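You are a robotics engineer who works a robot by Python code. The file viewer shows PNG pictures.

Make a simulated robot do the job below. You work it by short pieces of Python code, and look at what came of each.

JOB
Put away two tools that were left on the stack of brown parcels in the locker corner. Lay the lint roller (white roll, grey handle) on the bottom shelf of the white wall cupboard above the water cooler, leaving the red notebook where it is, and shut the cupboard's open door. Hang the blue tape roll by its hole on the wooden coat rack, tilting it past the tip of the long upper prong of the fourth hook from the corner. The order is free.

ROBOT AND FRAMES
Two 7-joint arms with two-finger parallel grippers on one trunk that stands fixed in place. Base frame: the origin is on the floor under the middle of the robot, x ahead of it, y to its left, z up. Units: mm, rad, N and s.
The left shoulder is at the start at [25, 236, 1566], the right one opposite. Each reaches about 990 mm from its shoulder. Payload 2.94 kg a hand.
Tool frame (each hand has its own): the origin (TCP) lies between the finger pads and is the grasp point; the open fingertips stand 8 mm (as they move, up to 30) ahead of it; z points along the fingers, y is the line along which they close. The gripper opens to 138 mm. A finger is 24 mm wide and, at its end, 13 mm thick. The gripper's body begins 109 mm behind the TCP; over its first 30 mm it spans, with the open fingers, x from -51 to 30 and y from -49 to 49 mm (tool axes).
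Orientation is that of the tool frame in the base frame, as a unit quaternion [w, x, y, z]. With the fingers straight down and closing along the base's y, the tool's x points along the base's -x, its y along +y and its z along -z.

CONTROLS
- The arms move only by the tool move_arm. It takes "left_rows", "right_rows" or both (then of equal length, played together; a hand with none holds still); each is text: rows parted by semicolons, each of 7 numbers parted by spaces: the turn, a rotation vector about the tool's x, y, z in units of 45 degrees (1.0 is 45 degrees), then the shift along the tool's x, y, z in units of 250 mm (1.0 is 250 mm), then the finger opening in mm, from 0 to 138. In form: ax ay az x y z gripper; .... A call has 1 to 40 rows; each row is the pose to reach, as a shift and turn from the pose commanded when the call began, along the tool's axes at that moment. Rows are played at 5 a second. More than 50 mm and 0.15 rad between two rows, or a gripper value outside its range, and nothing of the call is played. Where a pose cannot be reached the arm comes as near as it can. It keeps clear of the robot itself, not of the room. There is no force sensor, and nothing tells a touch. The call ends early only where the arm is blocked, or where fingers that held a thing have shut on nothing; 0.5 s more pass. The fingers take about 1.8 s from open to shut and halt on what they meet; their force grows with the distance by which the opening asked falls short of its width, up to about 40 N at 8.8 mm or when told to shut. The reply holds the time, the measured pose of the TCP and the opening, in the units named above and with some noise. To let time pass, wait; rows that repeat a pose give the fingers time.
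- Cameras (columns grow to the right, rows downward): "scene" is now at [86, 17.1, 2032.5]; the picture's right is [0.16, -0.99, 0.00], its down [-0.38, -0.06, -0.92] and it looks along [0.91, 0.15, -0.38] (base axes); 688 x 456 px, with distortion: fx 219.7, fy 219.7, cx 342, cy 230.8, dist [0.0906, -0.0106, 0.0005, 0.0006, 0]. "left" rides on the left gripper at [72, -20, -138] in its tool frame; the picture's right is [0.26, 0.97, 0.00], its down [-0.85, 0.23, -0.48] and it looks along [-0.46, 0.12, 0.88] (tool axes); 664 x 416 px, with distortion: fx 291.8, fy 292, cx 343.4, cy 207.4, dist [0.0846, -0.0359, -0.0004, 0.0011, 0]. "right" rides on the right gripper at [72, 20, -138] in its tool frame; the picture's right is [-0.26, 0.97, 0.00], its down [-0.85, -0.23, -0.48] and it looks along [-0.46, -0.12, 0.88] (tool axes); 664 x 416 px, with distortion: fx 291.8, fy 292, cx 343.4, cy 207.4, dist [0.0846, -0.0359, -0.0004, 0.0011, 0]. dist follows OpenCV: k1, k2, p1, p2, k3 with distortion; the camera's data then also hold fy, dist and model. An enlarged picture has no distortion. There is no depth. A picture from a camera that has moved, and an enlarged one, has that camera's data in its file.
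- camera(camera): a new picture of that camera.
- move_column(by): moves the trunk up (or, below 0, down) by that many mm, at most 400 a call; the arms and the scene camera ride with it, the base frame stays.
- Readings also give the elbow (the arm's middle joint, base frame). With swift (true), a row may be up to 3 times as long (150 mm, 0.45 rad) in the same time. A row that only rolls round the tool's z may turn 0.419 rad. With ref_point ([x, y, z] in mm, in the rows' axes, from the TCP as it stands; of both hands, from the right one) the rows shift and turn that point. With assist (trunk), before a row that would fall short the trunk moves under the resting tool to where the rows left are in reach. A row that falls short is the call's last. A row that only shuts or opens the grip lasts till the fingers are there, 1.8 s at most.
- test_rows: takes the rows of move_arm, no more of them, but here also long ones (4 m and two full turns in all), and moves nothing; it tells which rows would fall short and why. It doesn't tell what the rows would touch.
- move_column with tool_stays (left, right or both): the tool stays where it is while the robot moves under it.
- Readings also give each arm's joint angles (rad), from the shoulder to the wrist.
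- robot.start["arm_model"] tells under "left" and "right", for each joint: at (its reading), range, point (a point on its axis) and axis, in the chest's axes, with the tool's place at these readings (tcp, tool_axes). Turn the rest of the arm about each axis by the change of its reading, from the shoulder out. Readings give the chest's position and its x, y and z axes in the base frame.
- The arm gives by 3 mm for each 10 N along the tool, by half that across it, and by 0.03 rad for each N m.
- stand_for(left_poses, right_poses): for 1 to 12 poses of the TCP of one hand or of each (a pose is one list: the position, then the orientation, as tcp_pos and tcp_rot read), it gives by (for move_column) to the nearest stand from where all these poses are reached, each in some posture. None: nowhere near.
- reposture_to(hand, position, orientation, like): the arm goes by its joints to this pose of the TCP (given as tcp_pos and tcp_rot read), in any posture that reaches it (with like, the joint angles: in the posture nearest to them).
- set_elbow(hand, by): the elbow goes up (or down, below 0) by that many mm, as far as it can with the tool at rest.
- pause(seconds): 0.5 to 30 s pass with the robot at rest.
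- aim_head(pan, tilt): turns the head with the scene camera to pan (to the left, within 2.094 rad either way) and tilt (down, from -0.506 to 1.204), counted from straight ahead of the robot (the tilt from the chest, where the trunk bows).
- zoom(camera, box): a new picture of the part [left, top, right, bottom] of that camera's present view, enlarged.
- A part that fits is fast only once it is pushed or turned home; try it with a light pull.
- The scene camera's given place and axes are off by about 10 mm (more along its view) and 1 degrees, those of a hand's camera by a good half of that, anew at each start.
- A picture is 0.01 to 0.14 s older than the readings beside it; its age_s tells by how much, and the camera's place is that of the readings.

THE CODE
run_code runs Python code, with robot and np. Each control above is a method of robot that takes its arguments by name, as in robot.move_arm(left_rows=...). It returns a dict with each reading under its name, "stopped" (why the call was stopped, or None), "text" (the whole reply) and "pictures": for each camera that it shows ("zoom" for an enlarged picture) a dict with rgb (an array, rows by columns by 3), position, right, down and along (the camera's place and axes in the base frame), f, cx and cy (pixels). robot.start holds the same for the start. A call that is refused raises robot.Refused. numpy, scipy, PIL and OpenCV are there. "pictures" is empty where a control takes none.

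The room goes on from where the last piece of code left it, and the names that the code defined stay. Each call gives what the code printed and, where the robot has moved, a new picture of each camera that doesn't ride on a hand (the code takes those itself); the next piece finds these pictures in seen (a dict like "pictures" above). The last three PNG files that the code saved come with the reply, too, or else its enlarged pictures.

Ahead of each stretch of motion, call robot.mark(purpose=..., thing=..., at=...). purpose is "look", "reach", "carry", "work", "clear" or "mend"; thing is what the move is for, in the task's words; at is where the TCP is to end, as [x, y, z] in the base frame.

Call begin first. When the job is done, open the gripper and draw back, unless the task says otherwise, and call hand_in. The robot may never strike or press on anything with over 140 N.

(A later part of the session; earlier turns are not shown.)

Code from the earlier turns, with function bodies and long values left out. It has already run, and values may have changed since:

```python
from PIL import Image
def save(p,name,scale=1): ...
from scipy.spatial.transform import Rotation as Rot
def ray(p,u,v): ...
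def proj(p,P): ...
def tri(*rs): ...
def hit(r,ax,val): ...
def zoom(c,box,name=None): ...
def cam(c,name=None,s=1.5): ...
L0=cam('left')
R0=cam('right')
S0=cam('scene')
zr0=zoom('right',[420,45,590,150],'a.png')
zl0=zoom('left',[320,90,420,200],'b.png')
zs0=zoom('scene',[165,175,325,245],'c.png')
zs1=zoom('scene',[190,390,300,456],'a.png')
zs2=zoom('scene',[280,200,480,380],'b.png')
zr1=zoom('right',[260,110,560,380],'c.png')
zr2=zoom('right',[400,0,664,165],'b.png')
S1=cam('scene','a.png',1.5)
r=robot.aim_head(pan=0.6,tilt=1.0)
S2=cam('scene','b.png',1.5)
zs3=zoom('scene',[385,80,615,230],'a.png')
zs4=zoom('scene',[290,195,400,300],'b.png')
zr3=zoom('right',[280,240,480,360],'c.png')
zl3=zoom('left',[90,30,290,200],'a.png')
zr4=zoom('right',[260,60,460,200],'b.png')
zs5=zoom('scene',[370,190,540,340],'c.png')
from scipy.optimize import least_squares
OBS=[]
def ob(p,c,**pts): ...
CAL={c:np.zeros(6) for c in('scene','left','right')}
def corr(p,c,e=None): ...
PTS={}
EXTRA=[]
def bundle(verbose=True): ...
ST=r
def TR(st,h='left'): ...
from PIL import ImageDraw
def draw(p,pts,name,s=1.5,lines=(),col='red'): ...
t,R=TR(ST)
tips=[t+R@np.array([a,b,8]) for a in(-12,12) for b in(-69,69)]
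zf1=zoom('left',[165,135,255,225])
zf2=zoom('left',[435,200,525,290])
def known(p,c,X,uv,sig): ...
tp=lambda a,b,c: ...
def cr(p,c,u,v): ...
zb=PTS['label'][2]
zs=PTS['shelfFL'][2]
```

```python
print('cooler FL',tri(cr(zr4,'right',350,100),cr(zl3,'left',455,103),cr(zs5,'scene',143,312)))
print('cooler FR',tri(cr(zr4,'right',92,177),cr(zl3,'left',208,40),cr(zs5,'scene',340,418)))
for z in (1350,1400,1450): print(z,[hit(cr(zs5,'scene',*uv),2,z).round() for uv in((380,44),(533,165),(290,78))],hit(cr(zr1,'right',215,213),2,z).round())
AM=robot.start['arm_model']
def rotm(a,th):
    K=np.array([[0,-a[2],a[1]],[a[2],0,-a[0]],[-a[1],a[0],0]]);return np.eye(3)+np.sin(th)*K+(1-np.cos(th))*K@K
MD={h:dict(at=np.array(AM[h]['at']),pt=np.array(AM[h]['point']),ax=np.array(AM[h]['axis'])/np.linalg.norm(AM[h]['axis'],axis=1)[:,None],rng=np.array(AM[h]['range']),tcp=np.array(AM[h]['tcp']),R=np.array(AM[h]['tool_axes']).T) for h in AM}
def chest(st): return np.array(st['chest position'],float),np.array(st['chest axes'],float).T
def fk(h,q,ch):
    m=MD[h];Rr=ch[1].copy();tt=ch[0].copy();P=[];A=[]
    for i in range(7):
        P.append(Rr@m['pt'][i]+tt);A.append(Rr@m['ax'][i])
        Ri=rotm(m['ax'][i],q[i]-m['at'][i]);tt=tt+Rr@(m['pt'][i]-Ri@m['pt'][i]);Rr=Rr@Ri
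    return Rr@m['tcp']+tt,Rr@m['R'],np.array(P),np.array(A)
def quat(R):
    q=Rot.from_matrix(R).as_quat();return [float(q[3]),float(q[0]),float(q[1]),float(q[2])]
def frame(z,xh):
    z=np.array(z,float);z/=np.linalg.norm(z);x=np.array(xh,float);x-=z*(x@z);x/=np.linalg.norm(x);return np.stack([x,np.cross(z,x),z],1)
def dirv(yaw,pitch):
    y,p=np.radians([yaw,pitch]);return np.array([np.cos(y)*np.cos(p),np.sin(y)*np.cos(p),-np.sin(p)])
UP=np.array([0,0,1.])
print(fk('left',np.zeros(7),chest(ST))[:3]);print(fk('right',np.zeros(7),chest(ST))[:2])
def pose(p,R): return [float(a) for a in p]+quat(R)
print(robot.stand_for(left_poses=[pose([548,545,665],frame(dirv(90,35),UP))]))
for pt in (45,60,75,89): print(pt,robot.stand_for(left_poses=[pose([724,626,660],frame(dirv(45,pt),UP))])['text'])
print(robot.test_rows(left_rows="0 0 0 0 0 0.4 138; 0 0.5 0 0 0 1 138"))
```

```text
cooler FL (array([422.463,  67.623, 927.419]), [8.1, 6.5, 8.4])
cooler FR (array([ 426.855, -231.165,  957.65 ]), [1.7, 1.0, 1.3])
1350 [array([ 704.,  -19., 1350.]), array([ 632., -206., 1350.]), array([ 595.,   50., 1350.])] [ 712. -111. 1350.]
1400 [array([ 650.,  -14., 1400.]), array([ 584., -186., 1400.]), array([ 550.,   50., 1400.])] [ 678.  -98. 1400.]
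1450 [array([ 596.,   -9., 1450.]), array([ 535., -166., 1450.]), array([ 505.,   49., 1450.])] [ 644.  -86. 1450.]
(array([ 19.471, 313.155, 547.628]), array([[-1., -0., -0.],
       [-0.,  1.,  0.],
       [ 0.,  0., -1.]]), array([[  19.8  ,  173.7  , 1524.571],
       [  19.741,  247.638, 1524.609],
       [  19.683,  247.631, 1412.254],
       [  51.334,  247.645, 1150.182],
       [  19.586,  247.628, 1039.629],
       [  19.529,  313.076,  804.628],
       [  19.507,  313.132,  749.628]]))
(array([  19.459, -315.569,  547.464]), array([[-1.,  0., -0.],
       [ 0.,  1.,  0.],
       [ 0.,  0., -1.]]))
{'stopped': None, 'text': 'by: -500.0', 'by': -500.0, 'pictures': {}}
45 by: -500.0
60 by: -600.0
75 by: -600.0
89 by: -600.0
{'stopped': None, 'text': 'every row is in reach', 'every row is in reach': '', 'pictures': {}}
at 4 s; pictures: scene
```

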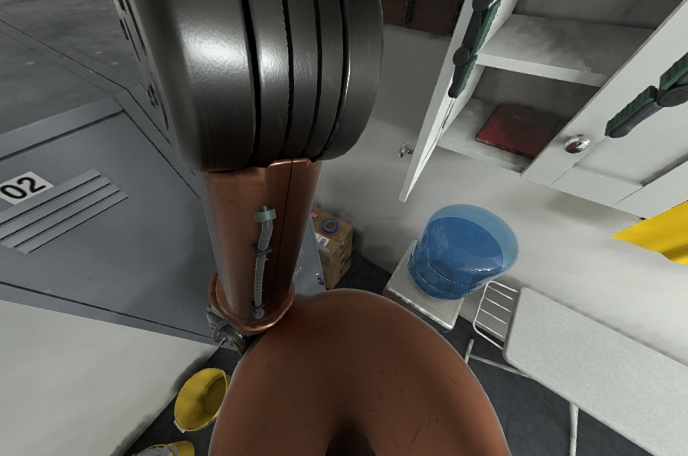

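```python
import time
def sf(W,d):
    d=np.array(d,float);d/=np.linalg.norm(d)
    r=robot.stand_for(left_poses=[pose(np.array(W)+257*d,frame(d,[0,1,0]))]);b=r.get('by')
    return b if isinstance(b,(int,float)) else None
t0=time.time()
for x in (20,300,550):
    row=[]
    for z in range(1200,150,-40):
        d=[x-20,0,-np.sqrt(730**2-(x-20)**2)]
        row.append((z,sf([x,248,z],d)))
        if time.time()-t0>100: break
    print(x,row)
print(time.time()-t0)
```

```text
20 [(1200, 0.0), (1160, 0.0), (1120, 0.0), (1080, 0.0), (1040, 0.0), (1000, 0.0), (960, -100.0), (920, -100.0), (880, -100.0), (840, -200.0), (800, -200.0), (760, -300.0), (720, -300.0), (680, -300.0), (640, -400.0), (600, -400.0), (560, -500.0), (520, -500.0), (480, -500.0), (440, None), (400, None), (360, None), (320, None), (280, None), (240, None), (200, None), (160, None)]
300 [(1200, 0.0), (1160, 0.0), (1120, 0.0), (1080, 0.0), (1040, 0.0), (1000, -100.0), (960, -100.0), (920, -200.0), (880, -200.0), (840, -200.0), (800, -300.0), (760, -300.0), (720, -400.0), (680, -400.0), (640, -400.0), (600, -500.0), (560, -500.0), (520, -500.0), (480, -600.0), (440, -600.0), (400, -600.0), (360, -600.0), (320, -600.0), (280, -600.0), (240, None), (200, None), (160, None)]
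550 [(1200, -100.0), (1160, -200.0), (1120, -200.0), (1080, -200.0), (1040, -300.0), (1000, -300.0), (960, -300.0), (920, -400.0), (880, -400.0), (840, -400.0), (800, -500.0), (760, -500.0), (720, -500.0), (680, -500.0), (640, -600.0), (600, -600.0), (560, -600.0), (520, -600.0), (480, -600.0), (440, -600.0), (400, -600.0), (360, None), (320, None), (280, None), (240, None), (200, None), (160, None)]
10.862359523773193
at 4 s; pictures: scene
```

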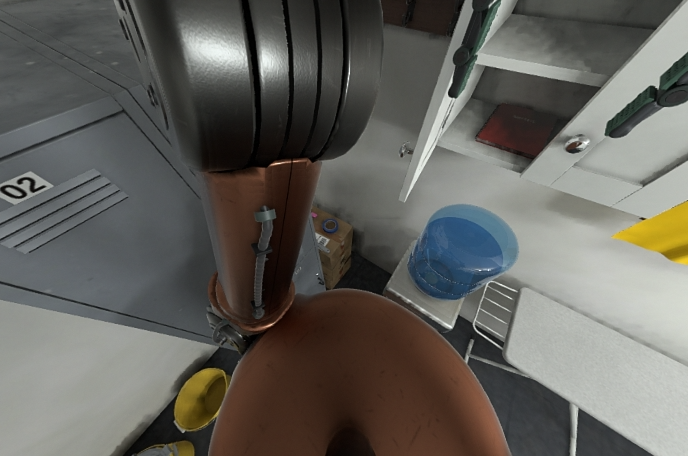

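```python
def toolpt(p,c,u,v,st,h,ax,val):
    t,R=TR(st,h);o,d=cr(p,c,u,v);return hit((R.T@(o-t),R.T@d),ax,val).round(1)
for n,uv in dict(tipin=(857,588),tipout=(868,588),k1=(879,545),k1out=(890,545),k2=(888,487),k2out=(903,487),root=(820,425),ltip=(648,566),lk1out=(620,522),lk2out=(616,470),lroot=(697,420)).items():
    print(n,toolpt(S0,'scene',uv[0]/2,uv[1]/2,ST,'right',0,12))
for n,uv in dict(b1=(677,318),b2=(852,312),b3=(840,424),b4=(678,418)).items(): print(n,toolpt(S0,'scene',uv[0]/2,uv[1]/2,ST,'right',0,30))
for n,uv in dict(w1=(710,270),w2=(825,275),w3=(706,240)).items(): print(n,toolpt(S0,'scene',uv[0]/2,uv[1]/2,ST,'right',0,0))
def handsph(h,w):
    s=-1 if h=='left' else 1
    dz=np.sqrt(max(57**2-(w/2+12-34)**2,0))-np.sqrt(57**2-(69+12-34)**2)
    L=[]
    for g in(-1,1):
        for x in(-5,5):
            L+=[(x,g*(w/2+6.5),1+dz,8),(x,g*(w/2+7),-10+dz,8),(x,g*(w/2+12),-26+dz,11),(x,g*(w/2+10),-45+dz,10),(x,g*(w/2+12),-66+dz,12),(x,g*((w/2+12)+34)/2,(-66+dz-105)/2,11)]
    L+=[(x,y,z,22) for x in(-31,10) for y in(-29,0,29) for z in(-129,-155)]
    L+=[(77,21*s,-148,32),(50,15*s,-160,20),(0,0,-190,38),(0,0,-220,42)]
    return np.array(L,float)
def spheres(h,q,ch,w=138,held=None):
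    t,R,P,A=fk(h,q,ch);S=[]
    d=A[4]*np.sign(A[4]@(P[5]-P[4]));E=P[4]+235*d
    for k in np.linspace(0,.85,6): S.append([*(P[1]+k*(P[3]-P[1])),55])
    S+=[[*(P[3]+20*A[3]),62],[*(P[3]-20*A[3]),62]]
    for k in np.linspace(-50,235,8): S.append([*(P[4]+k*d),48])
    o=(P[5]-E)/65.
    S+=[[*(E-10*o),50],[*P[5],50],[*(P[5]+10*o),48]]
    H=handsph(h,w)
    if held is not None: H=np.vstack([H,held])
    return np.vstack([S,np.c_[H[:,:3]@R.T+t,H[:,3]]])
def drawsph(p,S,name,s=2):
    im=Image.fromarray(p['rgb']);im=im.resize((int(im.width*s),int(im.height*s)),Image.LANCZOS);d=ImageDraw.Draw(im)
    for c in S:
        v=c[:3]-p['position'];D=np.linalg.norm(v);v/=D
        if D<c[3]*1.2 or v@p['along']<.3: continue
        a=np.cross(v,UP);a/=np.linalg.norm(a);b=np.cross(v,a);al=np.arcsin(c[3]/D)
        X=np.array([p['position']+100*(v*np.cos(al)+np.sin(al)*(a*np.cos(k)+b*np.sin(k))) for k in np.linspace(0,6.283,30)])
        X=X[(X-p['position'])@p['along']>40]
        if len(X)>1: d.line([tuple(a) for a in proj(p,X)*s],fill='yellow')
    im.save(name)
drawsph(corr(S0,'scene'),np.vstack([spheres(h,ST[h+'_joint angles'],chest(ST)) for h in('left','right')]),'a.png')
```

```text
tipin [ 12.  -75.1   9.4]
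tipout [ 12.  -81.9   8.4]
k1 [ 12.  -83.8 -25.7]
k1out [ 12.  -90.2 -26.5]
k2 [ 12.  -82.6 -67.3]
k2out [ 12.  -90.9 -68. ]
root [  12.   -38.5 -105.1]
ltip [12.  71.3  9.7]
lk1out [ 12.   91.  -25.6]
lk2out [ 12.   91.7 -66.2]
lroot [  12.    36.3 -104.7]
b1 [  30.    45.8 -166.9]
b2 [  30.   -43.6 -170.2]
b3 [  30.   -46.2 -111.6]
b4 [  30.    45.4 -110.8]
w1 [   0.    31.7 -190.6]
w2 [   0.   -32.1 -187.4]
w3 [   0.    34.4 -205.6]
at 4 s; pictures: a.png
```

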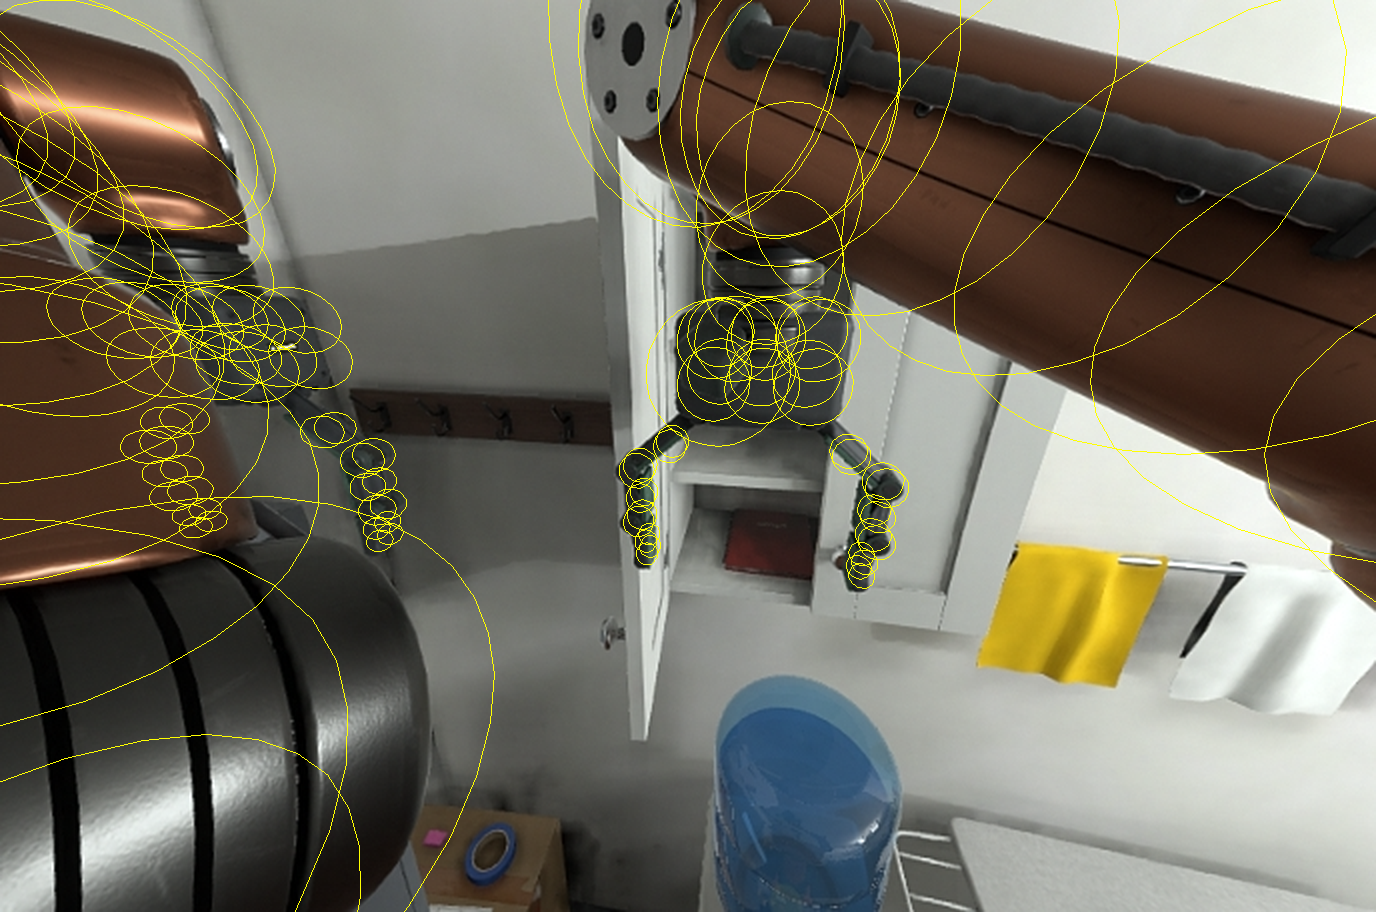

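```python
for X in (900,920,940): print(X,'root',hit(cr(zs0,'scene',499,222),0,X),'tip',hit(cr(zs0,'scene',468,195),0,X-80))
BOX={}
def box(n,lo,hi): lo=np.array(lo,float);hi=np.array(hi,float);BOX[n]=((lo+hi)/2,(hi-lo)/2,np.eye(3))
box('locker',[-200,498,0],[452,1000,1800]);box('lhandle',[370,460,1200],[420,500,1480]);box('lhandle2',[370,460,330],[420,500,620])
box('lhandle3',[60,460,1200],[130,500,1480]);box('lhandle4',[60,460,330],[130,500,620])
box('wall',[938,-2000,0],[1100,2000,2600]);box('floor',[-2000,-2000,-100],[2000,2000,0])
box('parcel',[518,482,0],[830,920,640]);box('cooler',[400,-240,0],[750,75,960]);box('bottle',[448,-220,950],[725,58,1400])
box('cupL',[668,142,1549],[938,160,2300]);box('cupB',[668,-330,1549],[938,160,1566]);box('cupS',[672,-330,1745],[938,150,1762]);box('rdoor',[649,-330,1549],[668,-81,2300]);box('rknob',[610,-125,1657],[650,-90,1693])
box('board',[450,-1700,0],[850,-280,930]);box('rack',[830,200,1680],[938,900,1830])
def door(ang):
    Rz=rotm(UP,np.radians(-ang));H=np.array([668,160,0.]);
    BOX['door']=(H+Rz@np.array([-10,-130,1925]),np.array([9,128,375.]),Rz);BOX['knob']=(H+Rz@np.array([-38,-228,1675]),np.array([19,17,17.]),Rz)
a=np.arctan2(141-121,668-414);Rz=rotm(UP,a)
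BOX['door']=(np.array([540,140,1925.]),np.array([128,9,375.]),Rz);BOX['knob']=(np.array([440,158,1675.]),np.array([18,19,18.]),Rz)
def dists(S,skip=()):
    out={}
    for n,(c,hf,Rb) in BOX.items():
        if n in skip: continue
        d=np.abs((S[:,:3]-c)@Rb)-hf
        out[n]=np.linalg.norm(np.maximum(d,0),axis=1)+np.minimum(d.max(1),0)-S[:,3]
    return out
def clear(S,skip=(),k=2):
    D=dists(S,skip);return sorted([(round(float(v.min())),n,int(v.argmin())) for n,v in D.items()])[:k]
def jac(h,q,ch):
    t,R,P,A=fk(h,q,ch);return t,R,np.vstack([np.cross(A,t-P).T/300,A.T])
def ik(h,p,Rt,q0,ch,it=60,mg=0.03,qn=None,kn=0):
    q=np.array(q0,float);lo,hi=MD[h]['rng'].T
    for i in range(it):
        t,R,J=jac(h,q,ch);e=np.r_[(p-t)/300,Rot.from_matrix(Rt@R.T).as_rotvec()]
        if np.linalg.norm(e)<2e-4 and i>0: break
        Jp=J.T@np.linalg.inv(J@J.T+1e-3*np.eye(6));dq=Jp@e
        if qn is not None and i==0: dq+=(np.eye(7)-Jp@J)@(kn*(qn-q))
        bad=((q+dq<lo+mg)&(dq<0))|((q+dq>hi-mg)&(dq>0))
        if bad.any():
            J2=J.copy();J2[:,bad]=0;dq=J2.T@np.linalg.solve(J2@J2.T+1e-3*np.eye(6),e)
        q=np.clip(q+dq*min(1,.4/max(np.abs(dq).max(),1e-9)),lo,hi)
    return q,np.linalg.norm(e)
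def sols(h,p,Rt,ch,w=138,n=60,skip=(),held=None,seed=0):
    rs=np.random.RandomState(seed);lo,hi=MD[h]['rng'].T;out=[]
    for i in range(n):
        q,e=ik(h,np.array(p,float),Rt,rs.uniform(lo,hi)*.8,ch)
        if e<1e-3 and all(np.abs(q-o[0]).max()>.3 for o in out): out.append((q,fk(h,q,ch)[2][3],clear(spheres(h,q,ch,w,held),skip)))
    return sorted(out,key=lambda o:(o[0][5]>0,o[0][2]))
def show(L):
    for q,e,c in L: print('  ',q.round(2),e.round(),c)
CH=lambda dz:(np.array([0,-1,1524.4+dz]),np.eye(3))
print('roller grasp');show(sols('left',[548,535,668],frame(dirv(90,35),UP),CH(-450),60,skip=('parcel',)))
Rp=rotm(UP,np.radians(3))@rotm([1,0,0],np.radians(20))@frame(dirv(0,30),UP)
print('place');show(sols('left',[715,92,1598],Rp,CH(0),30,skip=('cupB',)))
print('tape');show(sols('left',[724,626,655],frame(dirv(60,55),UP),CH(-500),138,skip=('parcel',)))
print('hang');show(sols('left',[830,340,1800],frame(dirv(0,0),UP),CH(0),116,skip=('rack',)))
```

```text
900 root [ 900.     402.337 1765.569] tip [ 820.     390.096 1812.504]
920 root [ 920.     411.521 1759.274] tip [ 840.     399.938 1806.794]
940 root [ 940.     420.705 1752.98 ] tip [ 860.     409.781 1801.084]
roller grasp
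   [ 1.51  0.87 -2.38  1.65  1.16 -1.37 -0.27] [ 367.  429. 1107.] [(-8, 'locker', 6), (34, 'lhandle', 7)]
   [ 1.23  1.   -1.94  1.63  0.94 -1.62 -0.41] [ 326.  484. 1046.] [(-58, 'locker', 6), (82, 'lhandle', 7)]
   [ 0.4   0.23 -0.06  1.31 -0.71 -1.73 -1.6 ] [204. 319. 752.] [(42, 'locker', 29), (91, 'lhandle2', 21)]
   [ 0.53 -0.13  0.53  1.25 -1.24 -1.38 -1.82] [230. 196. 763.] [(42, 'locker', 29), (91, 'lhandle2', 21)]
   [ 1.45 -0.29  2.4   1.4  -2.86 -0.46 -1.31] [359.  77. 979.] [(-25, 'cooler', 8), (9, 'bottle', 8)]
   [ 1.6   0.72 -2.53  1.25 -1.69  1.18  2.53] [ 392.  375. 1121.] [(42, 'locker', 29), (47, 'lhandle', 6)]
   [ 1.31  0.95 -1.88  1.29 -2.15  1.54  2.4 ] [ 345.  462. 1062.] [(-36, 'locker', 6), (62, 'lhandle', 7)]
   [0.39 0.4  0.02 1.56 2.54 1.86 1.31] [199. 381. 769.] [(37, 'locker', 7), (91, 'lhandle2', 21)]
   [0.42 0.04 0.4  1.62 2.14 1.59 1.04] [203. 261. 744.] [(42, 'locker', 29), (91, 'lhandle2', 21)]
   [ 0.53 -0.19  0.71  1.65  1.92  1.34  0.92] [225. 178. 763.] [(42, 'locker', 29), (91, 'lhandle2', 21)]
   [ 1.54 -0.25  2.26  1.6   0.79  0.39  1.19] [ 373.   85. 1015.] [(-12, 'cooler', 7), (13, 'bottle', 6)]
   [ 1.6  -0.17  2.37  1.55  0.49  0.37  1.42] [ 386.  102. 1041.] [(7, 'cooler', 7), (14, 'bottle', 6)]
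   [ 1.66 -0.07  2.5   1.46  0.08  0.4   1.73] [ 398.  127. 1068.] [(18, 'bottle', 7), (39, 'cooler', 7)]
place
   [ 1.69  0.79 -1.25  1.84  0.75 -1.67 -1.95] [ 383.  367. 1641.] [(-48, 'knob', 12), (-39, 'door', 12)]
   [ 1.23  0.15 -0.41  1.66 -0.12 -1.93 -2.77] [ 397.  207. 1427.] [(-21, 'door', 10), (13, 'cupL', 21)]
   [ 1.25 -0.37  0.17  1.54 -0.76 -1.65  3.  ] [ 331.   43. 1411.] [(13, 'cupL', 21), (13, 'door', 43)]
   [ 2.38  0.73 -2.06  1.5  -1.79  1.05  1.18] [ 287.  290. 1834.] [(-56, 'door', 12), (13, 'cupL', 21)]
   [ 1.89  0.82 -1.3   1.55 -2.21  1.5   0.96] [ 360.  358. 1710.] [(-52, 'door', 13), (13, 'cupL', 21)]
   [ 1.6   0.71 -0.85  1.58 -2.51  1.73  0.74] [ 393.  354. 1615.] [(-54, 'door', 13), (-13, 'knob', 11)]
   [ 1.21 -0.32  0.34  1.82  2.43  1.72 -0.45] [ 342.   70. 1398.] [(-33, 'door', 16), (-8, 'knob', 16)]
tape
   [ 1.55  0.89 -2.49  1.1   1.54 -0.62 -1.32] [ 363.  434. 1071.] [(-14, 'locker', 6), (67, 'lhandle', 7)]
   [ 1.33  1.02 -1.96  1.09  1.22 -0.86 -1.4 ] [ 331.  481. 1028.] [(-56, 'locker', 6), (99, 'lhandle', 7)]
   [ 0.92  0.94 -1.05  1.02  0.75 -1.19 -1.67] [298. 492. 922.] [(-60, 'locker', 8), (138, 'wall', 39)]
   [ 0.82  0.84 -0.74  0.98  0.55 -1.27 -1.8 ] [295. 474. 884.] [(-45, 'locker', 7), (138, 'wall', 39)]
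   [ 0.78  0.55 -0.1   0.86  0.03 -1.32 -2.12] [312. 402. 831.] [(17, 'locker', 7), (138, 'wall', 39)]
   [ 0.94  0.27  0.69  0.72 -0.66 -1.17 -2.44] [354. 315. 843.] [(92, 'locker', 10), (138, 'wall', 39)]
   [ 1.06  0.21  1.08  0.68 -1.   -1.05 -2.53] [373. 288. 869.] [(113, 'locker', 11), (138, 'wall', 39)]
   [ 1.3   0.2   1.88  0.65 -1.73 -0.78 -2.59] [400. 267. 934.] [(130, 'cooler', 7), (135, 'locker', 11)]
   [ 1.39  0.95 -2.13  0.65 -1.4   0.77  1.2 ] [ 349.  458. 1033.] [(-53, 'locker', 9), (94, 'lhandle', 7)]
   [ 1.3   0.98 -1.8   0.65 -1.67  0.87  1.21] [ 338.  471. 1015.] [(-65, 'locker', 9), (109, 'lhandle', 7)]
   [ 1.07  0.98 -1.11  0.69 -2.17  1.06  1.14] [317. 487. 967.] [(-79, 'locker', 9), (138, 'wall', 39)]
   [ 0.87  0.86 -0.44  0.75 -2.65  1.22  0.99] [303. 480. 909.] [(-70, 'locker', 9), (138, 'wall', 39)]
   [0.98 0.2  1.19 1.04 2.3  1.14 0.22] [356. 297. 840.] [(35, 'locker', 12), (138, 'wall', 39)]
   [1.14 0.14 1.55 1.08 2.05 0.97 0.08] [381. 263. 881.] [(52, 'locker', 12), (120, 'cooler', 6)]
   [ 1.36  0.17  2.    1.1   1.74  0.73 -0.04] [405. 250. 949.] [(62, 'locker', 13), (110, 'cooler', 7)]
   [ 1.53  0.29  2.37  1.1   1.39  0.5  -0.04] [ 415.  271. 1013.] [(61, 'locker', 12), (128, 'cooler', 7)]
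hang
   [ 2.36  1.16 -2.46  1.41  0.12 -0.32 -0.85] [ 235.  445. 1800.] [(-24, 'locker', 6), (87, 'wall', 19)]
   [ 2.08  1.26 -1.96  1.48  0.41 -0.48 -1.42] [ 253.  483. 1743.] [(-57, 'locker', 6), (87, 'wall', 31)]
   [ 1.71  1.24 -1.35  1.5   0.53 -0.66 -1.84] [ 283.  501. 1671.] [(-68, 'locker', 6), (87, 'wall', 31)]
   [ 1.41  1.08 -0.79  1.49  0.52 -0.84 -2.2 ] [ 323.  486. 1593.] [(-55, 'locker', 7), (41, 'lhandle', 6)]
   [ 1.26  0.61 -0.1   1.44  0.3  -1.11 -2.79] [ 391.  373. 1497.] [(13, 'lhandle', 7), (46, 'locker', 7)]
   [ 2.48  0.23  2.44  1.22 -0.92 -0.64  1.64] [ 284.  148. 1828.] [(15, 'door', 9), (87, 'wall', 31)]
   [ 1.96  1.25 -1.52  1.22 -2.11  0.52  0.87] [ 264.  484. 1729.] [(-53, 'locker', 6), (87, 'wall', 31)]
   [ 1.64  1.2  -0.97  1.23 -2.22  0.68  0.65] [ 292.  495. 1664.] [(-61, 'locker', 7), (87, 'wall', 31)]
   [ 1.48  1.11 -0.65  1.23 -2.31  0.79  0.51] [ 313.  489. 1621.] [(-60, 'locker', 7), (72, 'lhandle', 6)]
   [ 1.32  0.91 -0.2   1.25 -2.49  0.94  0.27] [ 350.  456. 1557.] [(-33, 'locker', 7), (7, 'lhandle', 6)]
   [ 2.29  0.01  2.3   1.49  2.66  0.86 -1.69] [ 325.   90. 1749.] [(-38, 'door', 9), (12, 'knob', 10)]
at 4 s; pictures: none, as the robot has not moved
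```

```python
print('board corner',tri(cr(R0,'right',355/1.5,223/1.5),cr(S2,'scene',757/1.5,533/1.5),cr(L0,'left',122/1.5,62/1.5)))
from scipy.interpolate import PchipInterpolator,CubicSpline
from scipy.spatial.transform import RotationSpline
CMD={h:[*TR(ST,h),138.] for h in('left','right')}
def path(h,wps,step=44,astep=.135,ramp=3,start=None,endslow=None):
    W=[tuple(start or CMD[h])]
    for p,R,w in wps: W.append((W[-1][0] if p is None else np.array(p,float),W[-1][1] if R is None else R,W[-1][2] if w is None else w))
    seg=[max(np.linalg.norm(b[0]-a[0])/step,Rot.from_matrix(a[1].T@b[1]).magnitude()/astep,.05) for a,b in zip(W,W[1:])]
    u=np.r_[0,np.cumsum(seg)];U=np.linspace(0,u[-1],600)
    fp=PchipInterpolator(u,np.array([w[0] for w in W]));fw=PchipInterpolator(u,[w[2] for w in W])
    Q=np.array([Rot.from_matrix(w[1]).as_quat() for w in W])
    for i in range(1,len(Q)):
        if Q[i]@Q[i-1]<0:Q[i]*=-1
    fq=PchipInterpolator(u,Q);fr=lambda x:Rot.from_quat(fq(x))
    RR=fr(U);ds=np.maximum(np.linalg.norm(np.diff(fp(U),axis=0),axis=1)/step,(RR[:-1].inv()*RR[1:]).magnitude()/astep)+1e-9
    s=np.r_[0,np.cumsum(ds)];n=1;r2=endslow or ramp
    while True:
        v=np.array([min(1,(i+1)/ramp,(n-i)/r2) for i in range(n)])
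        if v.sum()>=s[-1]:break
        n+=1
    uu=np.interp(np.cumsum(v)/v.sum()*s[-1],s,U)
    return [(fp(x),fr(x).as_matrix(),float(np.clip(fw(x),0,138))) for x in uu]
def rows(h,P):
    p0,R0_,_=CMD[h]
    return '; '.join(' '.join('%.5f'%a for a in np.r_[Rot.from_matrix(R0_.T@R).as_rotvec()/(np.pi/4),R0_.T@(p-p0)/250])+' %.1f'%w for p,R,w in P)
LOG=[]
def rep(r,h='left'):
    global ST;ST=r;t,R=TR(r,h)
    print('t',r['time'],'stopped',r['stopped'],'| tcp',t,'err',(t-CMD[h][0]).round(1),'rot err',Rot.from_matrix(R@CMD[h][1].T).as_rotvec().round(3),'w',r[h+'_width'],'\n q',r[h+'_joint angles'],'elbow',r[h+'_elbow'],'chest',r['chest position'],r['chest axes'][2],clear(spheres(h,r[h+'_joint angles'],chest(r),r[h+'_width'])))
def go(P,h='left'):
    s0=ST;r=robot.move_arm(**{h+'_rows':rows(h,P)});LOG.append((h,s0,P,r))
    t,R=TR(r,h)
    if r['stopped'] or np.linalg.norm(t-P[-1][0])>12: print(r['text']);CMD[h]=[t,R,P[-1][2]]
    else: CMD[h]=list(P[-1])
    rep(r,h);return r
def sim(P,h='left',q=None,ch=None,skip=(),held=None,qn=None,kn=0,every=4):
    q=np.array(ST[h+'_joint angles'] if q is None else q);ch=ch or chest(ST);worst=(1e9,)
    for i,(p,R,w) in enumerate(P):
        q,e=ik(h,p,R,q,ch,qn=qn,kn=kn);c=clear(spheres(h,q,ch,w,held),skip);worst=min(worst,(c[0][0],c[0],i))
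        if every and(i%every==0 or i==len(P)-1): print(i,p.round(),q.round(2),fk(h,q,ch)[2][3].round(),c,'ERR %.3f'%e if e>2e-3 else '')
    print('rows',len(P),'worst',worst);return q
Pr=path('right',[([370,-200,1700],None,None),([330,-380,1380],None,None),([230,-420,1050],None,None)])
sim(Pr,'right');print(robot.test_rows(right_rows=rows('right',Pr))['text'])
```

```text
board corner (array([ 488.544, -451.752,  876.181]), [6.0, 5.5, 7.8])
0 [ 356.    9. 1834.] [ 2.83  0.63 -1.82  1.06  2.82 -1.99  1.08] [ 147. -222. 1921.] [(49, 'door', 35), (155, 'knob', 31)] 
4 [ 368. -129. 1760.] [ 2.85  1.01 -1.94  1.57  2.72 -1.81  1.  ] [ 126. -364. 1905.] [(161, 'door', 35), (200, 'knob', 31)] 
8 [ 367. -251. 1641.] [ 2.84  1.37 -2.08  2.01  2.53 -1.66  0.96] [ 103. -483. 1839.] [(224, 'rknob', 47), (226, 'rdoor', 18)] 
12 [ 349. -340. 1496.] [ 2.77  1.73 -2.26  2.36  2.2  -1.57  0.95] [  75. -570. 1734.] [(133, 'bottle', 31), (245, 'rdoor', 18)] 
16 [ 321. -389. 1334.] [ 2.7   1.98 -2.57  2.48  1.89 -1.51  0.85] [  44. -605. 1644.] [(141, 'bottle', 33), (265, 'rdoor', 18)] ERR 0.665
20 [ 274. -414. 1171.] [ 1.87  1.81 -2.57  2.48  1.25 -0.89  0.94] [  85. -602. 1648.] [(184, 'bottle', 35), (245, 'cooler', 31)] ERR 0.107
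24 [ 230. -420. 1050.] [ 1.32  1.63 -2.54  2.42  0.46 -0.66  1.5 ] [ 137. -604. 1597.] [(207, 'cooler', 31), (232, 'bottle', 47)] 
rows 25 worst (49, (49, 'door', 35), 0)
right hand would fall short: row 16, 17, 18, 19, 20, 21, 22, 23, 24, 25 (row 16: joint 3, 4 at its end (1 is at the shoulder); short by 21.0 mm and 0.0 rad; another posture of the arm reaches the last pose; with assist the robot looks for a place from which the rows are in reach)
at 4 s; pictures: scene
```

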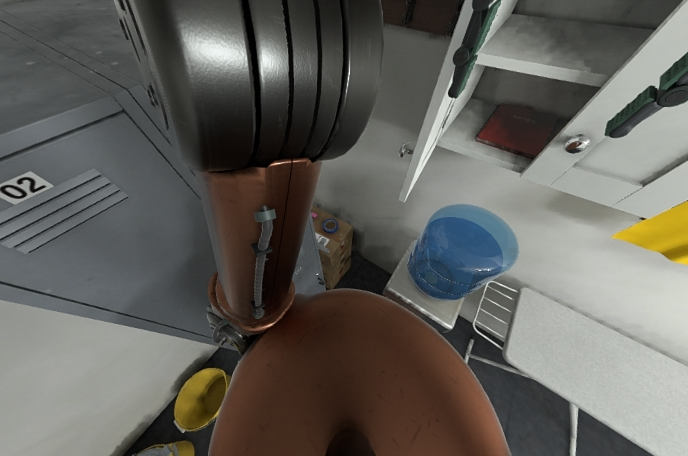

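```python
Pr=path('right',[([370,-240,1730],None,None),([290,-560,1480],rotm(UP,-.6)@CMD['right'][1],None)])
sim(Pr,'right');tx=robot.test_rows(right_rows=rows('right',Pr))['text'];print(tx)
if 'every row' in tx:
    robot.mark(purpose="clear",thing="right hand out of the way of the cupboard",at=[290,-560,1480])
    go(Pr,'right')
    R1=cam('right','a.png')
```

```text
0 [ 356.    9. 1836.] [ 2.83  0.62 -1.82  1.05  2.82 -2.    1.08] [ 147. -222. 1921.] [(49, 'door', 35), (156, 'knob', 31)] 
4 [ 369. -142. 1779.] [ 2.85  1.01 -1.93  1.52  2.72 -1.87  0.98] [ 125. -366. 1904.] [(174, 'door', 35), (218, 'knob', 31)] 
8 [ 367. -297. 1697.] [ 2.86  1.41 -2.07  1.85  2.52 -1.85  0.89] [  94. -492. 1833.] [(226, 'rdoor', 18), (244, 'rknob', 33)] 
12 [ 339. -437. 1596.] [ 2.91  1.85 -2.21  2.07  2.23 -1.96  1.  ] [  51. -587. 1702.] [(250, 'bottle', 31), (264, 'rdoor', 47)] 
16 [ 295. -550. 1490.] [ 2.21  2.2  -1.73  2.18  1.98 -1.94  1.02] [ -33. -605. 1610.] [(294, 'bottle', 37), (332, 'rdoor', 35)] 
17 [ 290. -560. 1480.] [ 2.2   2.22 -1.74  2.19  1.95 -1.93  1.02] [ -41. -604. 1604.] [(302, 'bottle', 39), (339, 'rdoor', 35)] 
rows 18 worst (49, (49, 'door', 35), 0)
every row is in reach
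t 8.0 stopped None | tcp [ 285.7 -560.8 1476.8] err [-4.3 -0.8 -3.2] rot err [-0.001  0.001 -0.003] w 137.8 
 q [2.096, 2.232, -1.663, 2.197, 1.963, -1.897, 1.007] elbow [-45.5, -601.1, 1612.8] chest [1.7, -0.4, 1524.7] [0.0005, -0.0003, 1.0] [(302, 'bottle', 39), (341, 'rdoor', 35)]
at 8 s; pictures: scene, a.png
```

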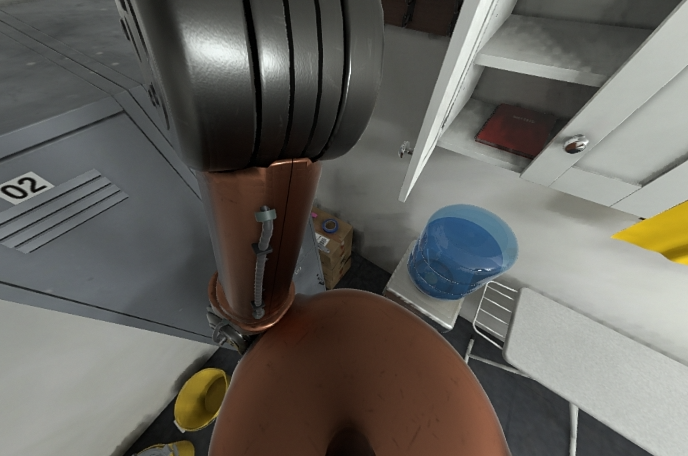

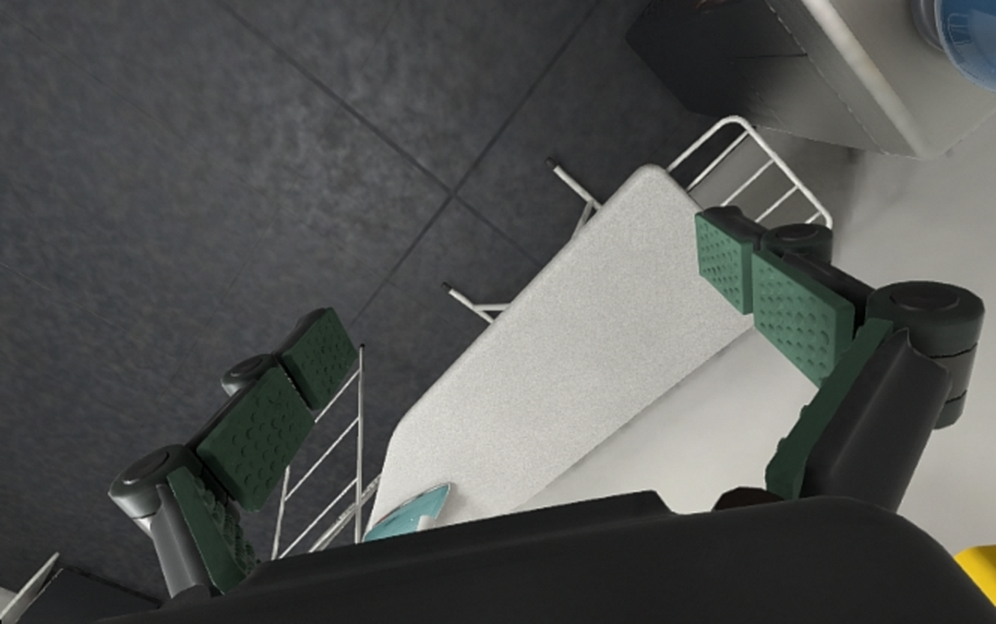

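```python
def fkv(h,Q,ch):
    m=MD[h];N=len(Q);Rr=np.tile(ch[1],(N,1,1));tt=np.tile(ch[0],(N,1));P=np.zeros((N,7,3));A=P.copy()
    for i in range(7):
        a=m['ax'][i];pt=m['pt'][i];P[:,i]=Rr@pt+tt;A[:,i]=Rr@a
        K=np.array([[0,-a[2],a[1]],[a[2],0,-a[0]],[-a[1],a[0],0]]);th=(Q[:,i]-m['at'][i])[:,None,None]
        Ri=np.eye(3)+np.sin(th)*K+(1-np.cos(th))*(K@K)
        tt=tt+np.einsum('nij,nj->ni',Rr,pt-Ri@pt);Rr=Rr@Ri
    return Rr@m['tcp']+tt,Rr@m['R'],P,A
def sphv(h,Q,ch,H):
    t,R,P,A=fkv(h,Q,ch);d=A[:,4]*np.sign(A[0,4]@(P[0,5]-P[0,4]));E=P[:,4]+235*d;o=(P[:,5]-E)/65
    C=[P[:,1]+k*(P[:,3]-P[:,1]) for k in np.linspace(0,.85,6)]+[P[:,3]+20*A[:,3],P[:,3]-20*A[:,3]]+[P[:,4]+k*d for k in np.linspace(-50,235,8)]+[E-10*o,P[:,5],P[:,5]+10*o]
    r=np.r_[[55]*6,62,62,[48]*8,50,50,48,H[:,3]]
    return np.concatenate([np.stack(C,1),np.einsum('nij,kj->nki',R,H[:,:3])+t[:,None]],1),r,t,R
def envd(C,r,skip=()):
    out=np.full(C.shape[:2],1e9)
    for n,(c,hf,Rb) in BOX.items():
        if n in skip: continue
        d=np.abs((C-c)@Rb)-hf;out=np.minimum(out,np.sqrt((np.maximum(d,0)**2).sum(2))+np.minimum(d.max(2),0)-r)
    return out
def selfd(C,r,ch):
    X=(C[:,3:]-ch[0])@ch[1];out=1e9
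    for z0,z1,rr in((-1500,60,160),(0,480,60),(480,500,120)):
        out=np.minimum(out,np.sqrt(X[...,0]**2+X[...,1]**2+(X[...,2]-np.clip(X[...,2],z0,z1))**2)-rr-r[3:])
    return out
Hc=np.array([(0,78,0,16),(0,-78,0,16),(0,78,-60,18),(0,-78,-60,18),(-10,0,-140,62),(77,-21,-148,32),(0,0,-200,42)],float)
q0=np.array(ST['left_joint angles']);lo,hi=MD['left']['rng'].T
Rg=frame(dirv(90,45),-UP)
show(sols('left',[548,535,668],Rg,CH(-450),60,skip=('parcel',),n=30))
def segcost(qa,qb,ch,det=False,H=Hc,mg=60):
    Q=qa+np.linspace(0,1,21)[:,None]*(qb-qa);C,r,t,R=sphv('left',Q,ch,H)
    e=envd(C,r).min(1);s=selfd(C,r,ch).min(1)
    L=t[-1]-t[0];k=np.clip((t-t[0])@L/(L@L+1e-9),0,1);dev=np.linalg.norm(t-t[0]-k[:,None]*L,axis=1).max();sink=min(t[0,2],t[-1,2])-t[:,2].min();top=(C[...,2]+r).max()
    if det: return dict(env=e.min().round(),self=s.min().round(),dev=dev.round(),sink=sink.round(),top=top.round(),end=t[-1].round(),z=R[-1][:,2].round(2),len=np.linalg.norm(np.diff(t,axis=0),axis=1).sum().round())
    return np.linalg.norm(qb-qa)*.5+np.linalg.norm(np.diff(t,axis=0),axis=1).sum()/500+(np.maximum(mg-e,0)**2).sum()/300+(np.maximum(12-s,0)**2).sum()/100+max(dev-165,0)**2/300+max(sink-30,0)**2/100+max(top-2230,0)**2/500
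from scipy.optimize import minimize
qh,e=ik('left',np.array([545,400,800.]),frame(dirv(60,45),-UP),[.6,0,.4,1.4,-.9,-1.4,1.3],CH(-450));print(qh,e)
t0=time.time();best=[]
rs=np.random.RandomState(1)
for i in range(8):
    x0=np.clip((q0+qh)/2+rs.randn(7)*.7,lo,hi)
    s=minimize(lambda x:segcost(q0,x,CH(0))+segcost(x,qh,CH(0)),x0,method='L-BFGS-B',bounds=list(zip(lo+.08,hi-.08)),options=dict(maxiter=60,eps=1e-4))
    best.append((s.fun,s.x));print(round(s.fun,2),s.x.round(2),segcost(q0,s.x,CH(0),1),segcost(s.x,qh,CH(0),1))
    if time.time()-t0>80:break
```

```text
[ 1.47  1.01 -2.23  1.69  1.14 -1.31  2.76] [ 337.  472. 1114.] [(-50, 'locker', 6), (16, 'lhandle', 7)]
   [ 0.51 -0.01  0.39  1.33 -0.92 -1.57  1.25] [232. 236. 761.] [(42, 'locker', 35), (91, 'lhandle2', 39)]
   [ 0.66 -0.2   0.76  1.31 -1.21 -1.35  1.14] [259. 169. 789.] [(42, 'locker', 35), (86, 'cooler', 8)]
   [ 1.55 -0.2   2.47  1.4  -2.61 -0.45  1.49] [ 379.   96. 1017.] [(-11, 'cooler', 7), (14, 'bottle', 8)]
   [ 1.39  1.02 -1.97  1.32 -1.98  1.36 -0.79] [ 335.  477. 1095.] [(-52, 'locker', 6), (33, 'lhandle', 7)]
   [ 0.79  1.01 -0.91  1.39 -2.57  1.77 -1.11] [261. 520. 959.] [(-88, 'locker', 7), (91, 'lhandle2', 39)]
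   [ 0.49 -0.03  0.59  1.66  2.2   1.58 -2.26] [223. 238. 755.] [(42, 'locker', 41), (91, 'lhandle2', 39)]
   [ 1.6  -0.18  2.34  1.69  1.22  0.39 -2.44] [ 384.   97. 1040.] [(6, 'cooler', 7), (12, 'bottle', 6)]
[ 0.458 -0.213  0.18   1.883 -0.903 -1.686  0.648] 4.971311910829824e-07
29.43 [ 2.6   0.92  1.27  0.53 -1.32 -0.9   1.37] {'env': np.float64(18.0), 'self': np.float64(30.0), 'dev': np.float64(176.0), 'sink': np.float64(0.0), 'top': np.float64(2274.0), 'end': array([ 384.,  837., 2116.]), 'z': array([0.74, 0.66, 0.11]), 'len': np.float64(897.0)} {'env': np.float64(38.0), 'self': np.float64(20.0), 'dev': np.float64(182.0), 'sink': np.float64(0.0), 'top': np.float64(2201.0), 'end': array([ 545.,  400., 1250.]), 'z': array([ 0.35,  0.61, -0.71]), 'len': np.float64(1071.0)}
254.09 [ 0.27 -0.22  0.65  0.81 -1.37  1.22  2.26] {'env': np.float64(-42.0), 'self': np.float64(-2.0), 'dev': np.float64(247.0), 'sink': np.float64(0.0), 'top': np.float64(2144.0), 'end': array([ 614.,  136., 1046.]), 'z': array([ 0.79, -0.57,  0.23]), 'len': np.float64(1241.0)} {'env': np.float64(39.0), 'self': np.float64(-2.0), 'dev': np.float64(181.0), 'sink': np.float64(0.0), 'top': np.float64(1582.0), 'end': array([ 545.,  400., 1250.]), 'z': array([ 0.35,  0.61, -0.71]), 'len': np.float64(564.0)}
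206.55 [ 1.65 -0.32 -0.86  1.65  1.82  1.93  0.86] {'env': np.float64(32.0), 'self': np.float64(8.0), 'dev': np.float64(193.0), 'sink': np.float64(0.0), 'top': np.float64(2194.0), 'end': array([ 374., -223., 1809.]), 'z': array([0.66, 0.35, 0.66]), 'len': np.float64(865.0)} {'env': np.float64(-39.0), 'self': np.float64(8.0), 'dev': np.float64(292.0), 'sink': np.float64(0.0), 'top': np.float64(1968.0), 'end': array([ 545.,  400., 1250.]), 'z': array([ 0.35,  0.61, -0.71]), 'len': np.float64(1310.0)}
67.61 [ 1.7   0.45  1.2   0.9  -2.26  1.93  1.29] {'env': np.float64(13.0), 'self': np.float64(30.0), 'dev': np.float64(236.0), 'sink': np.float64(21.0), 'top': np.float64(2144.0), 'end': array([ 627.,  281., 1920.]), 'z': array([ 0.32, -0.92,  0.22]), 'len': np.float64(917.0)} {'env': np.float64(45.0), 'self': np.float64(20.0), 'dev': np.float64(209.0), 'sink': np.float64(0.0), 'top': np.float64(2006.0), 'end': array([ 545.,  400., 1250.]), 'z': array([ 0.35,  0.61, -0.71]), 'len': np.float64(917.0)}
35.88 [ 2.52  0.88  1.19  0.66 -1.16 -0.99  0.37] {'env': np.float64(14.0), 'self': np.float64(30.0), 'dev': np.float64(180.0), 'sink': np.float64(0.0), 'top': np.float64(2288.0), 'end': array([ 390.,  833., 2089.]), 'z': array([0.75, 0.65, 0.08]), 'len': np.float64(894.0)} {'env': np.float64(36.0), 'self': np.float64(20.0), 'dev': np.float64(184.0), 'sink': np.float64(0.0), 'top': np.float64(2174.0), 'end': array([ 545.,  400., 1250.]), 'z': array([ 0.35,  0.61, -0.71]), 'len': np.float64(1048.0)}
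207.83 [ 1.57 -0.32 -1.15  1.5   1.84  1.93  0.84] {'env': np.float64(34.0), 'self': np.float64(10.0), 'dev': np.float64(233.0), 'sink': np.float64(0.0), 'top': np.float64(2204.0), 'end': array([ 395., -285., 1703.]), 'z': array([0.6 , 0.22, 0.77]), 'len': np.float64(1009.0)} {'env': np.float64(-20.0), 'self': np.float64(10.0), 'dev': np.float64(288.0), 'sink': np.float64(0.0), 'top': np.float64(1884.0), 'end': array([ 545.,  400., 1250.]), 'z': array([ 0.35,  0.61, -0.71]), 'len': np.float64(1325.0)}
71.42 [ 1.1   0.45  0.42  0.38 -1.26  1.93  0.44] {'env': np.float64(19.0), 'self': np.float64(30.0), 'dev': np.float64(176.0), 'sink': np.float64(0.0), 'top': np.float64(2144.0), 'end': array([ 689.,  236., 1530.]), 'z': array([-0.06, -0.95,  0.31]), 'len': np.float64(1005.0)} {'env': np.float64(26.0), 'self': np.float64(20.0), 'dev': np.float64(206.0), 'sink': np.float64(0.0), 'top': np.float64(1616.0), 'end': array([ 545.,  400., 1250.]), 'z': array([ 0.35,  0.61, -0.71]), 'len': np.float64(727.0)}
29.33 [ 2.58  0.91  1.28  0.52 -1.39 -0.84  1.44] {'env': np.float64(18.0), 'self': np.float64(30.0), 'dev': np.float64(175.0), 'sink': np.float64(0.0), 'top': np.float64(2275.0), 'end': array([ 384.,  842., 2119.]), 'z': array([0.7 , 0.71, 0.12]), 'len': np.float64(896.0)} {'env': np.float64(38.0), 'self': np.float64(20.0), 'dev': np.float64(180.0), 'sink': np.float64(0.0), 'top': np.float64(2204.0), 'end': array([ 545.,  400., 1250.]), 'z': array([ 0.35,  0.61, -0.71]), 'len': np.float64(1073.0)}
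at 8 s; pictures: none, as the robot has not moved
```

```python
def endcost(y):
    t,R,_,_=fk('left',y,CH(0))
    return (np.linalg.norm(t-[560,400,860])/80)**2+max(y[5]+.7,0)**2*30+max(y[2]-.6,0)**2*10+(Rot.from_matrix(R.T@frame(dirv(65,50),-UP)).magnitude()/.35)**2
t0=time.time();best=[]
for i in range(5):
    x0=np.r_[[1.7,0,2.4,1.1,0.2,0.6,1.9],[0.6,0,0.5,0.6,-0.8,-0.9,1.3]]+rs.randn(14)*.2*(i>0)
    s=minimize(lambda x:segcost(q0,x[:7],CH(0))+segcost(x[:7],x[7:],CH(0))+endcost(x[7:]),x0,method='L-BFGS-B',bounds=list(zip(lo+.08,hi-.08))*2,options=dict(maxiter=120,eps=1e-4))
    best.append((s.fun,s.x));print(round(s.fun,2),s.x.round(2),'\n',segcost(q0,s.x[:7],CH(0),1),'\n',segcost(s.x[:7],s.x[7:],CH(0),1))
    if time.time()-t0>80:break
x=min(best,key=lambda b:b[0])[1]
for qa,qb in((q0,x[:7]),(x[:7],x[7:])):
    for k in np.linspace(0,1,11):
        q=qa+k*(qb-qa);f=fk('left',q,CH(0));print(f[0].round(),f[2][3].round(),clear(spheres('left',q,CH(0))))
```

```text
27.45 [ 1.58  0.57  2.3   0.47  1.29  1.13 -0.39  0.61 -0.22  0.78  0.62 -1.27 -0.99  1.46] 
 {'env': np.float64(15.0), 'self': np.float64(30.0), 'dev': np.float64(109.0), 'sink': np.float64(0.0), 'top': np.float64(2144.0), 'end': array([ 811.,  531., 1307.]), 'z': array([ 0.34,  0.09, -0.94]), 'len': np.float64(768.0)} 
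 {'env': np.float64(52.0), 'self': np.float64(34.0), 'dev': np.float64(176.0), 'sink': np.float64(3.0), 'top': np.float64(1644.0), 'end': array([567., 376., 855.]), 'z': array([ 0.09,  0.55, -0.83]), 'len': np.float64(838.0)}
21.41 [ 1.72  0.66  1.06  0.11  1.83  1.78  0.33  0.37 -0.25  0.69  1.1  -0.87 -0.5   1.1 ] 
 {'env': np.float64(36.0), 'self': np.float64(30.0), 'dev': np.float64(165.0), 'sink': np.float64(0.0), 'top': np.float64(2155.0), 'end': array([ 699.,  537., 1487.]), 'z': array([-0.1 ,  0.43, -0.9 ]), 'len': np.float64(646.0)} 
 {'env': np.float64(41.0), 'self': np.float64(10.0), 'dev': np.float64(187.0), 'sink': np.float64(0.0), 'top': np.float64(1800.0), 'end': array([611., 441., 911.]), 'z': array([ 0.58,  0.45, -0.67]), 'len': np.float64(899.0)}
21.84 [ 1.71  0.66  0.98  0.11  1.86  1.82  0.96  0.33 -0.22  0.62  1.1  -0.86 -0.45  0.95] 
 {'env': np.float64(36.0), 'self': np.float64(30.0), 'dev': np.float64(167.0), 'sink': np.float64(0.0), 'top': np.float64(2157.0), 'end': array([ 686.,  544., 1488.]), 'z': array([-0.16,  0.45, -0.88]), 'len': np.float64(644.0)} 
 {'env': np.float64(42.0), 'self': np.float64(10.0), 'dev': np.float64(187.0), 'sink': np.float64(0.0), 'top': np.float64(1799.0), 'end': array([616., 450., 918.]), 'z': array([ 0.63,  0.45, -0.63]), 'len': np.float64(899.0)}
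26.86 [ 1.59  0.58  2.49  0.5   1.17  1.02 -0.59  0.63 -0.18  0.8   0.47 -1.49 -0.96  1.71] 
 {'env': np.float64(14.0), 'self': np.float64(30.0), 'dev': np.float64(104.0), 'sink': np.float64(0.0), 'top': np.float64(2144.0), 'end': array([ 822.,  523., 1290.]), 'z': array([ 0.38,  0.07, -0.92]), 'len': np.float64(782.0)} 
 {'env': np.float64(52.0), 'self': np.float64(43.0), 'dev': np.float64(175.0), 'sink': np.float64(5.0), 'top': np.float64(1642.0), 'end': array([573., 390., 852.]), 'z': array([ 0.11,  0.64, -0.76]), 'len': np.float64(806.0)}
27.39 [ 1.59  0.58  2.33  0.45  1.22  1.13 -0.35  0.6  -0.24  0.79  0.64 -1.34 -1.    1.45] 
 {'env': np.float64(14.0), 'self': np.float64(30.0), 'dev': np.float64(107.0), 'sink': np.float64(0.0), 'top': np.float64(2144.0), 'end': array([ 810.,  531., 1310.]), 'z': array([ 0.33,  0.11, -0.94]), 'len': np.float64(764.0)} 
 {'env': np.float64(53.0), 'self': np.float64(30.0), 'dev': np.float64(175.0), 'sink': np.float64(5.0), 'top': np.float64(1647.0), 'end': array([567., 375., 863.]), 'z': array([ 0.09,  0.58, -0.81]), 'len': np.float64(830.0)}
[ 341.  378. 1837.] [ 122.  159. 1921.] [(49, 'locker', 37), (160, 'door', 23)]
[ 389.  408. 1846.] [ 163.  177. 1910.] [(44, 'locker', 37), (171, 'door', 7)]
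[ 435.  436. 1852.] [ 203.  196. 1895.] [(54, 'locker', 37), (137, 'door', 7)]
[ 481.  461. 1851.] [ 239.  216. 1876.] [(84, 'locker', 37), (112, 'door', 7)]
[ 527.  481. 1841.] [ 272.  237. 1852.] [(65, 'locker', 25), (98, 'door', 7)]
[ 573.  497. 1820.] [ 301.  259. 1825.] [(61, 'locker', 27), (97, 'door', 7)]
[ 617.  508. 1785.] [ 325.  281. 1795.] [(76, 'locker', 27), (104, 'door', 6)]
[ 656.  517. 1733.] [ 345.  303. 1763.] [(86, 'rack', 33), (100, 'knob', 7)]
[ 685.  524. 1665.] [ 360.  326. 1729.] [(55, 'rack', 39), (84, 'locker', 11)]
[ 702.  531. 1582.] [ 371.  348. 1694.] [(64, 'rack', 41), (75, 'locker', 7)]
[ 699.  537. 1487.] [ 376.  370. 1658.] [(52, 'locker', 7), (52, 'rack', 18)]
[ 699.  537. 1487.] [ 376.  370. 1658.] [(52, 'locker', 7), (52, 'rack', 18)]
[ 716.  620. 1451.] [ 395.  354. 1603.] [(53, 'rack', 17), (68, 'locker', 7)]
[ 734.  674. 1440.] [ 405.  337. 1545.] [(58, 'lhandle', 7), (84, 'locker', 7)]
[ 761.  691. 1436.] [ 404.  320. 1485.] [(63, 'lhandle', 7), (101, 'locker', 7)]
[ 796.  672. 1418.] [ 394.  302. 1425.] [(80, 'lhandle', 7), (90, 'wall', 37)]
[ 830.  626. 1370.] [ 373.  283. 1369.] [(68, 'wall', 37), (99, 'lhandle', 7)]
[ 848.  568. 1291.] [ 344.  262. 1317.] [(67, 'wall', 37), (122, 'lhandle', 7)]
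[ 837.  513. 1188.] [ 307.  240. 1272.] [(83, 'wall', 25), (122, 'locker', 18)]
[ 792.  472. 1078.] [ 265.  216. 1235.] [(98, 'locker', 18), (109, 'wall', 25)]
[714. 448. 980.] [ 218.  191. 1207.] [(95, 'locker', 18), (109, 'lhandle', 18)]
[611. 441. 911.] [ 170.  163. 1189.] [(59, 'locker', 35), (124, 'lhandle', 18)]
at 8 s; pictures: none, as the robot has not moved
```

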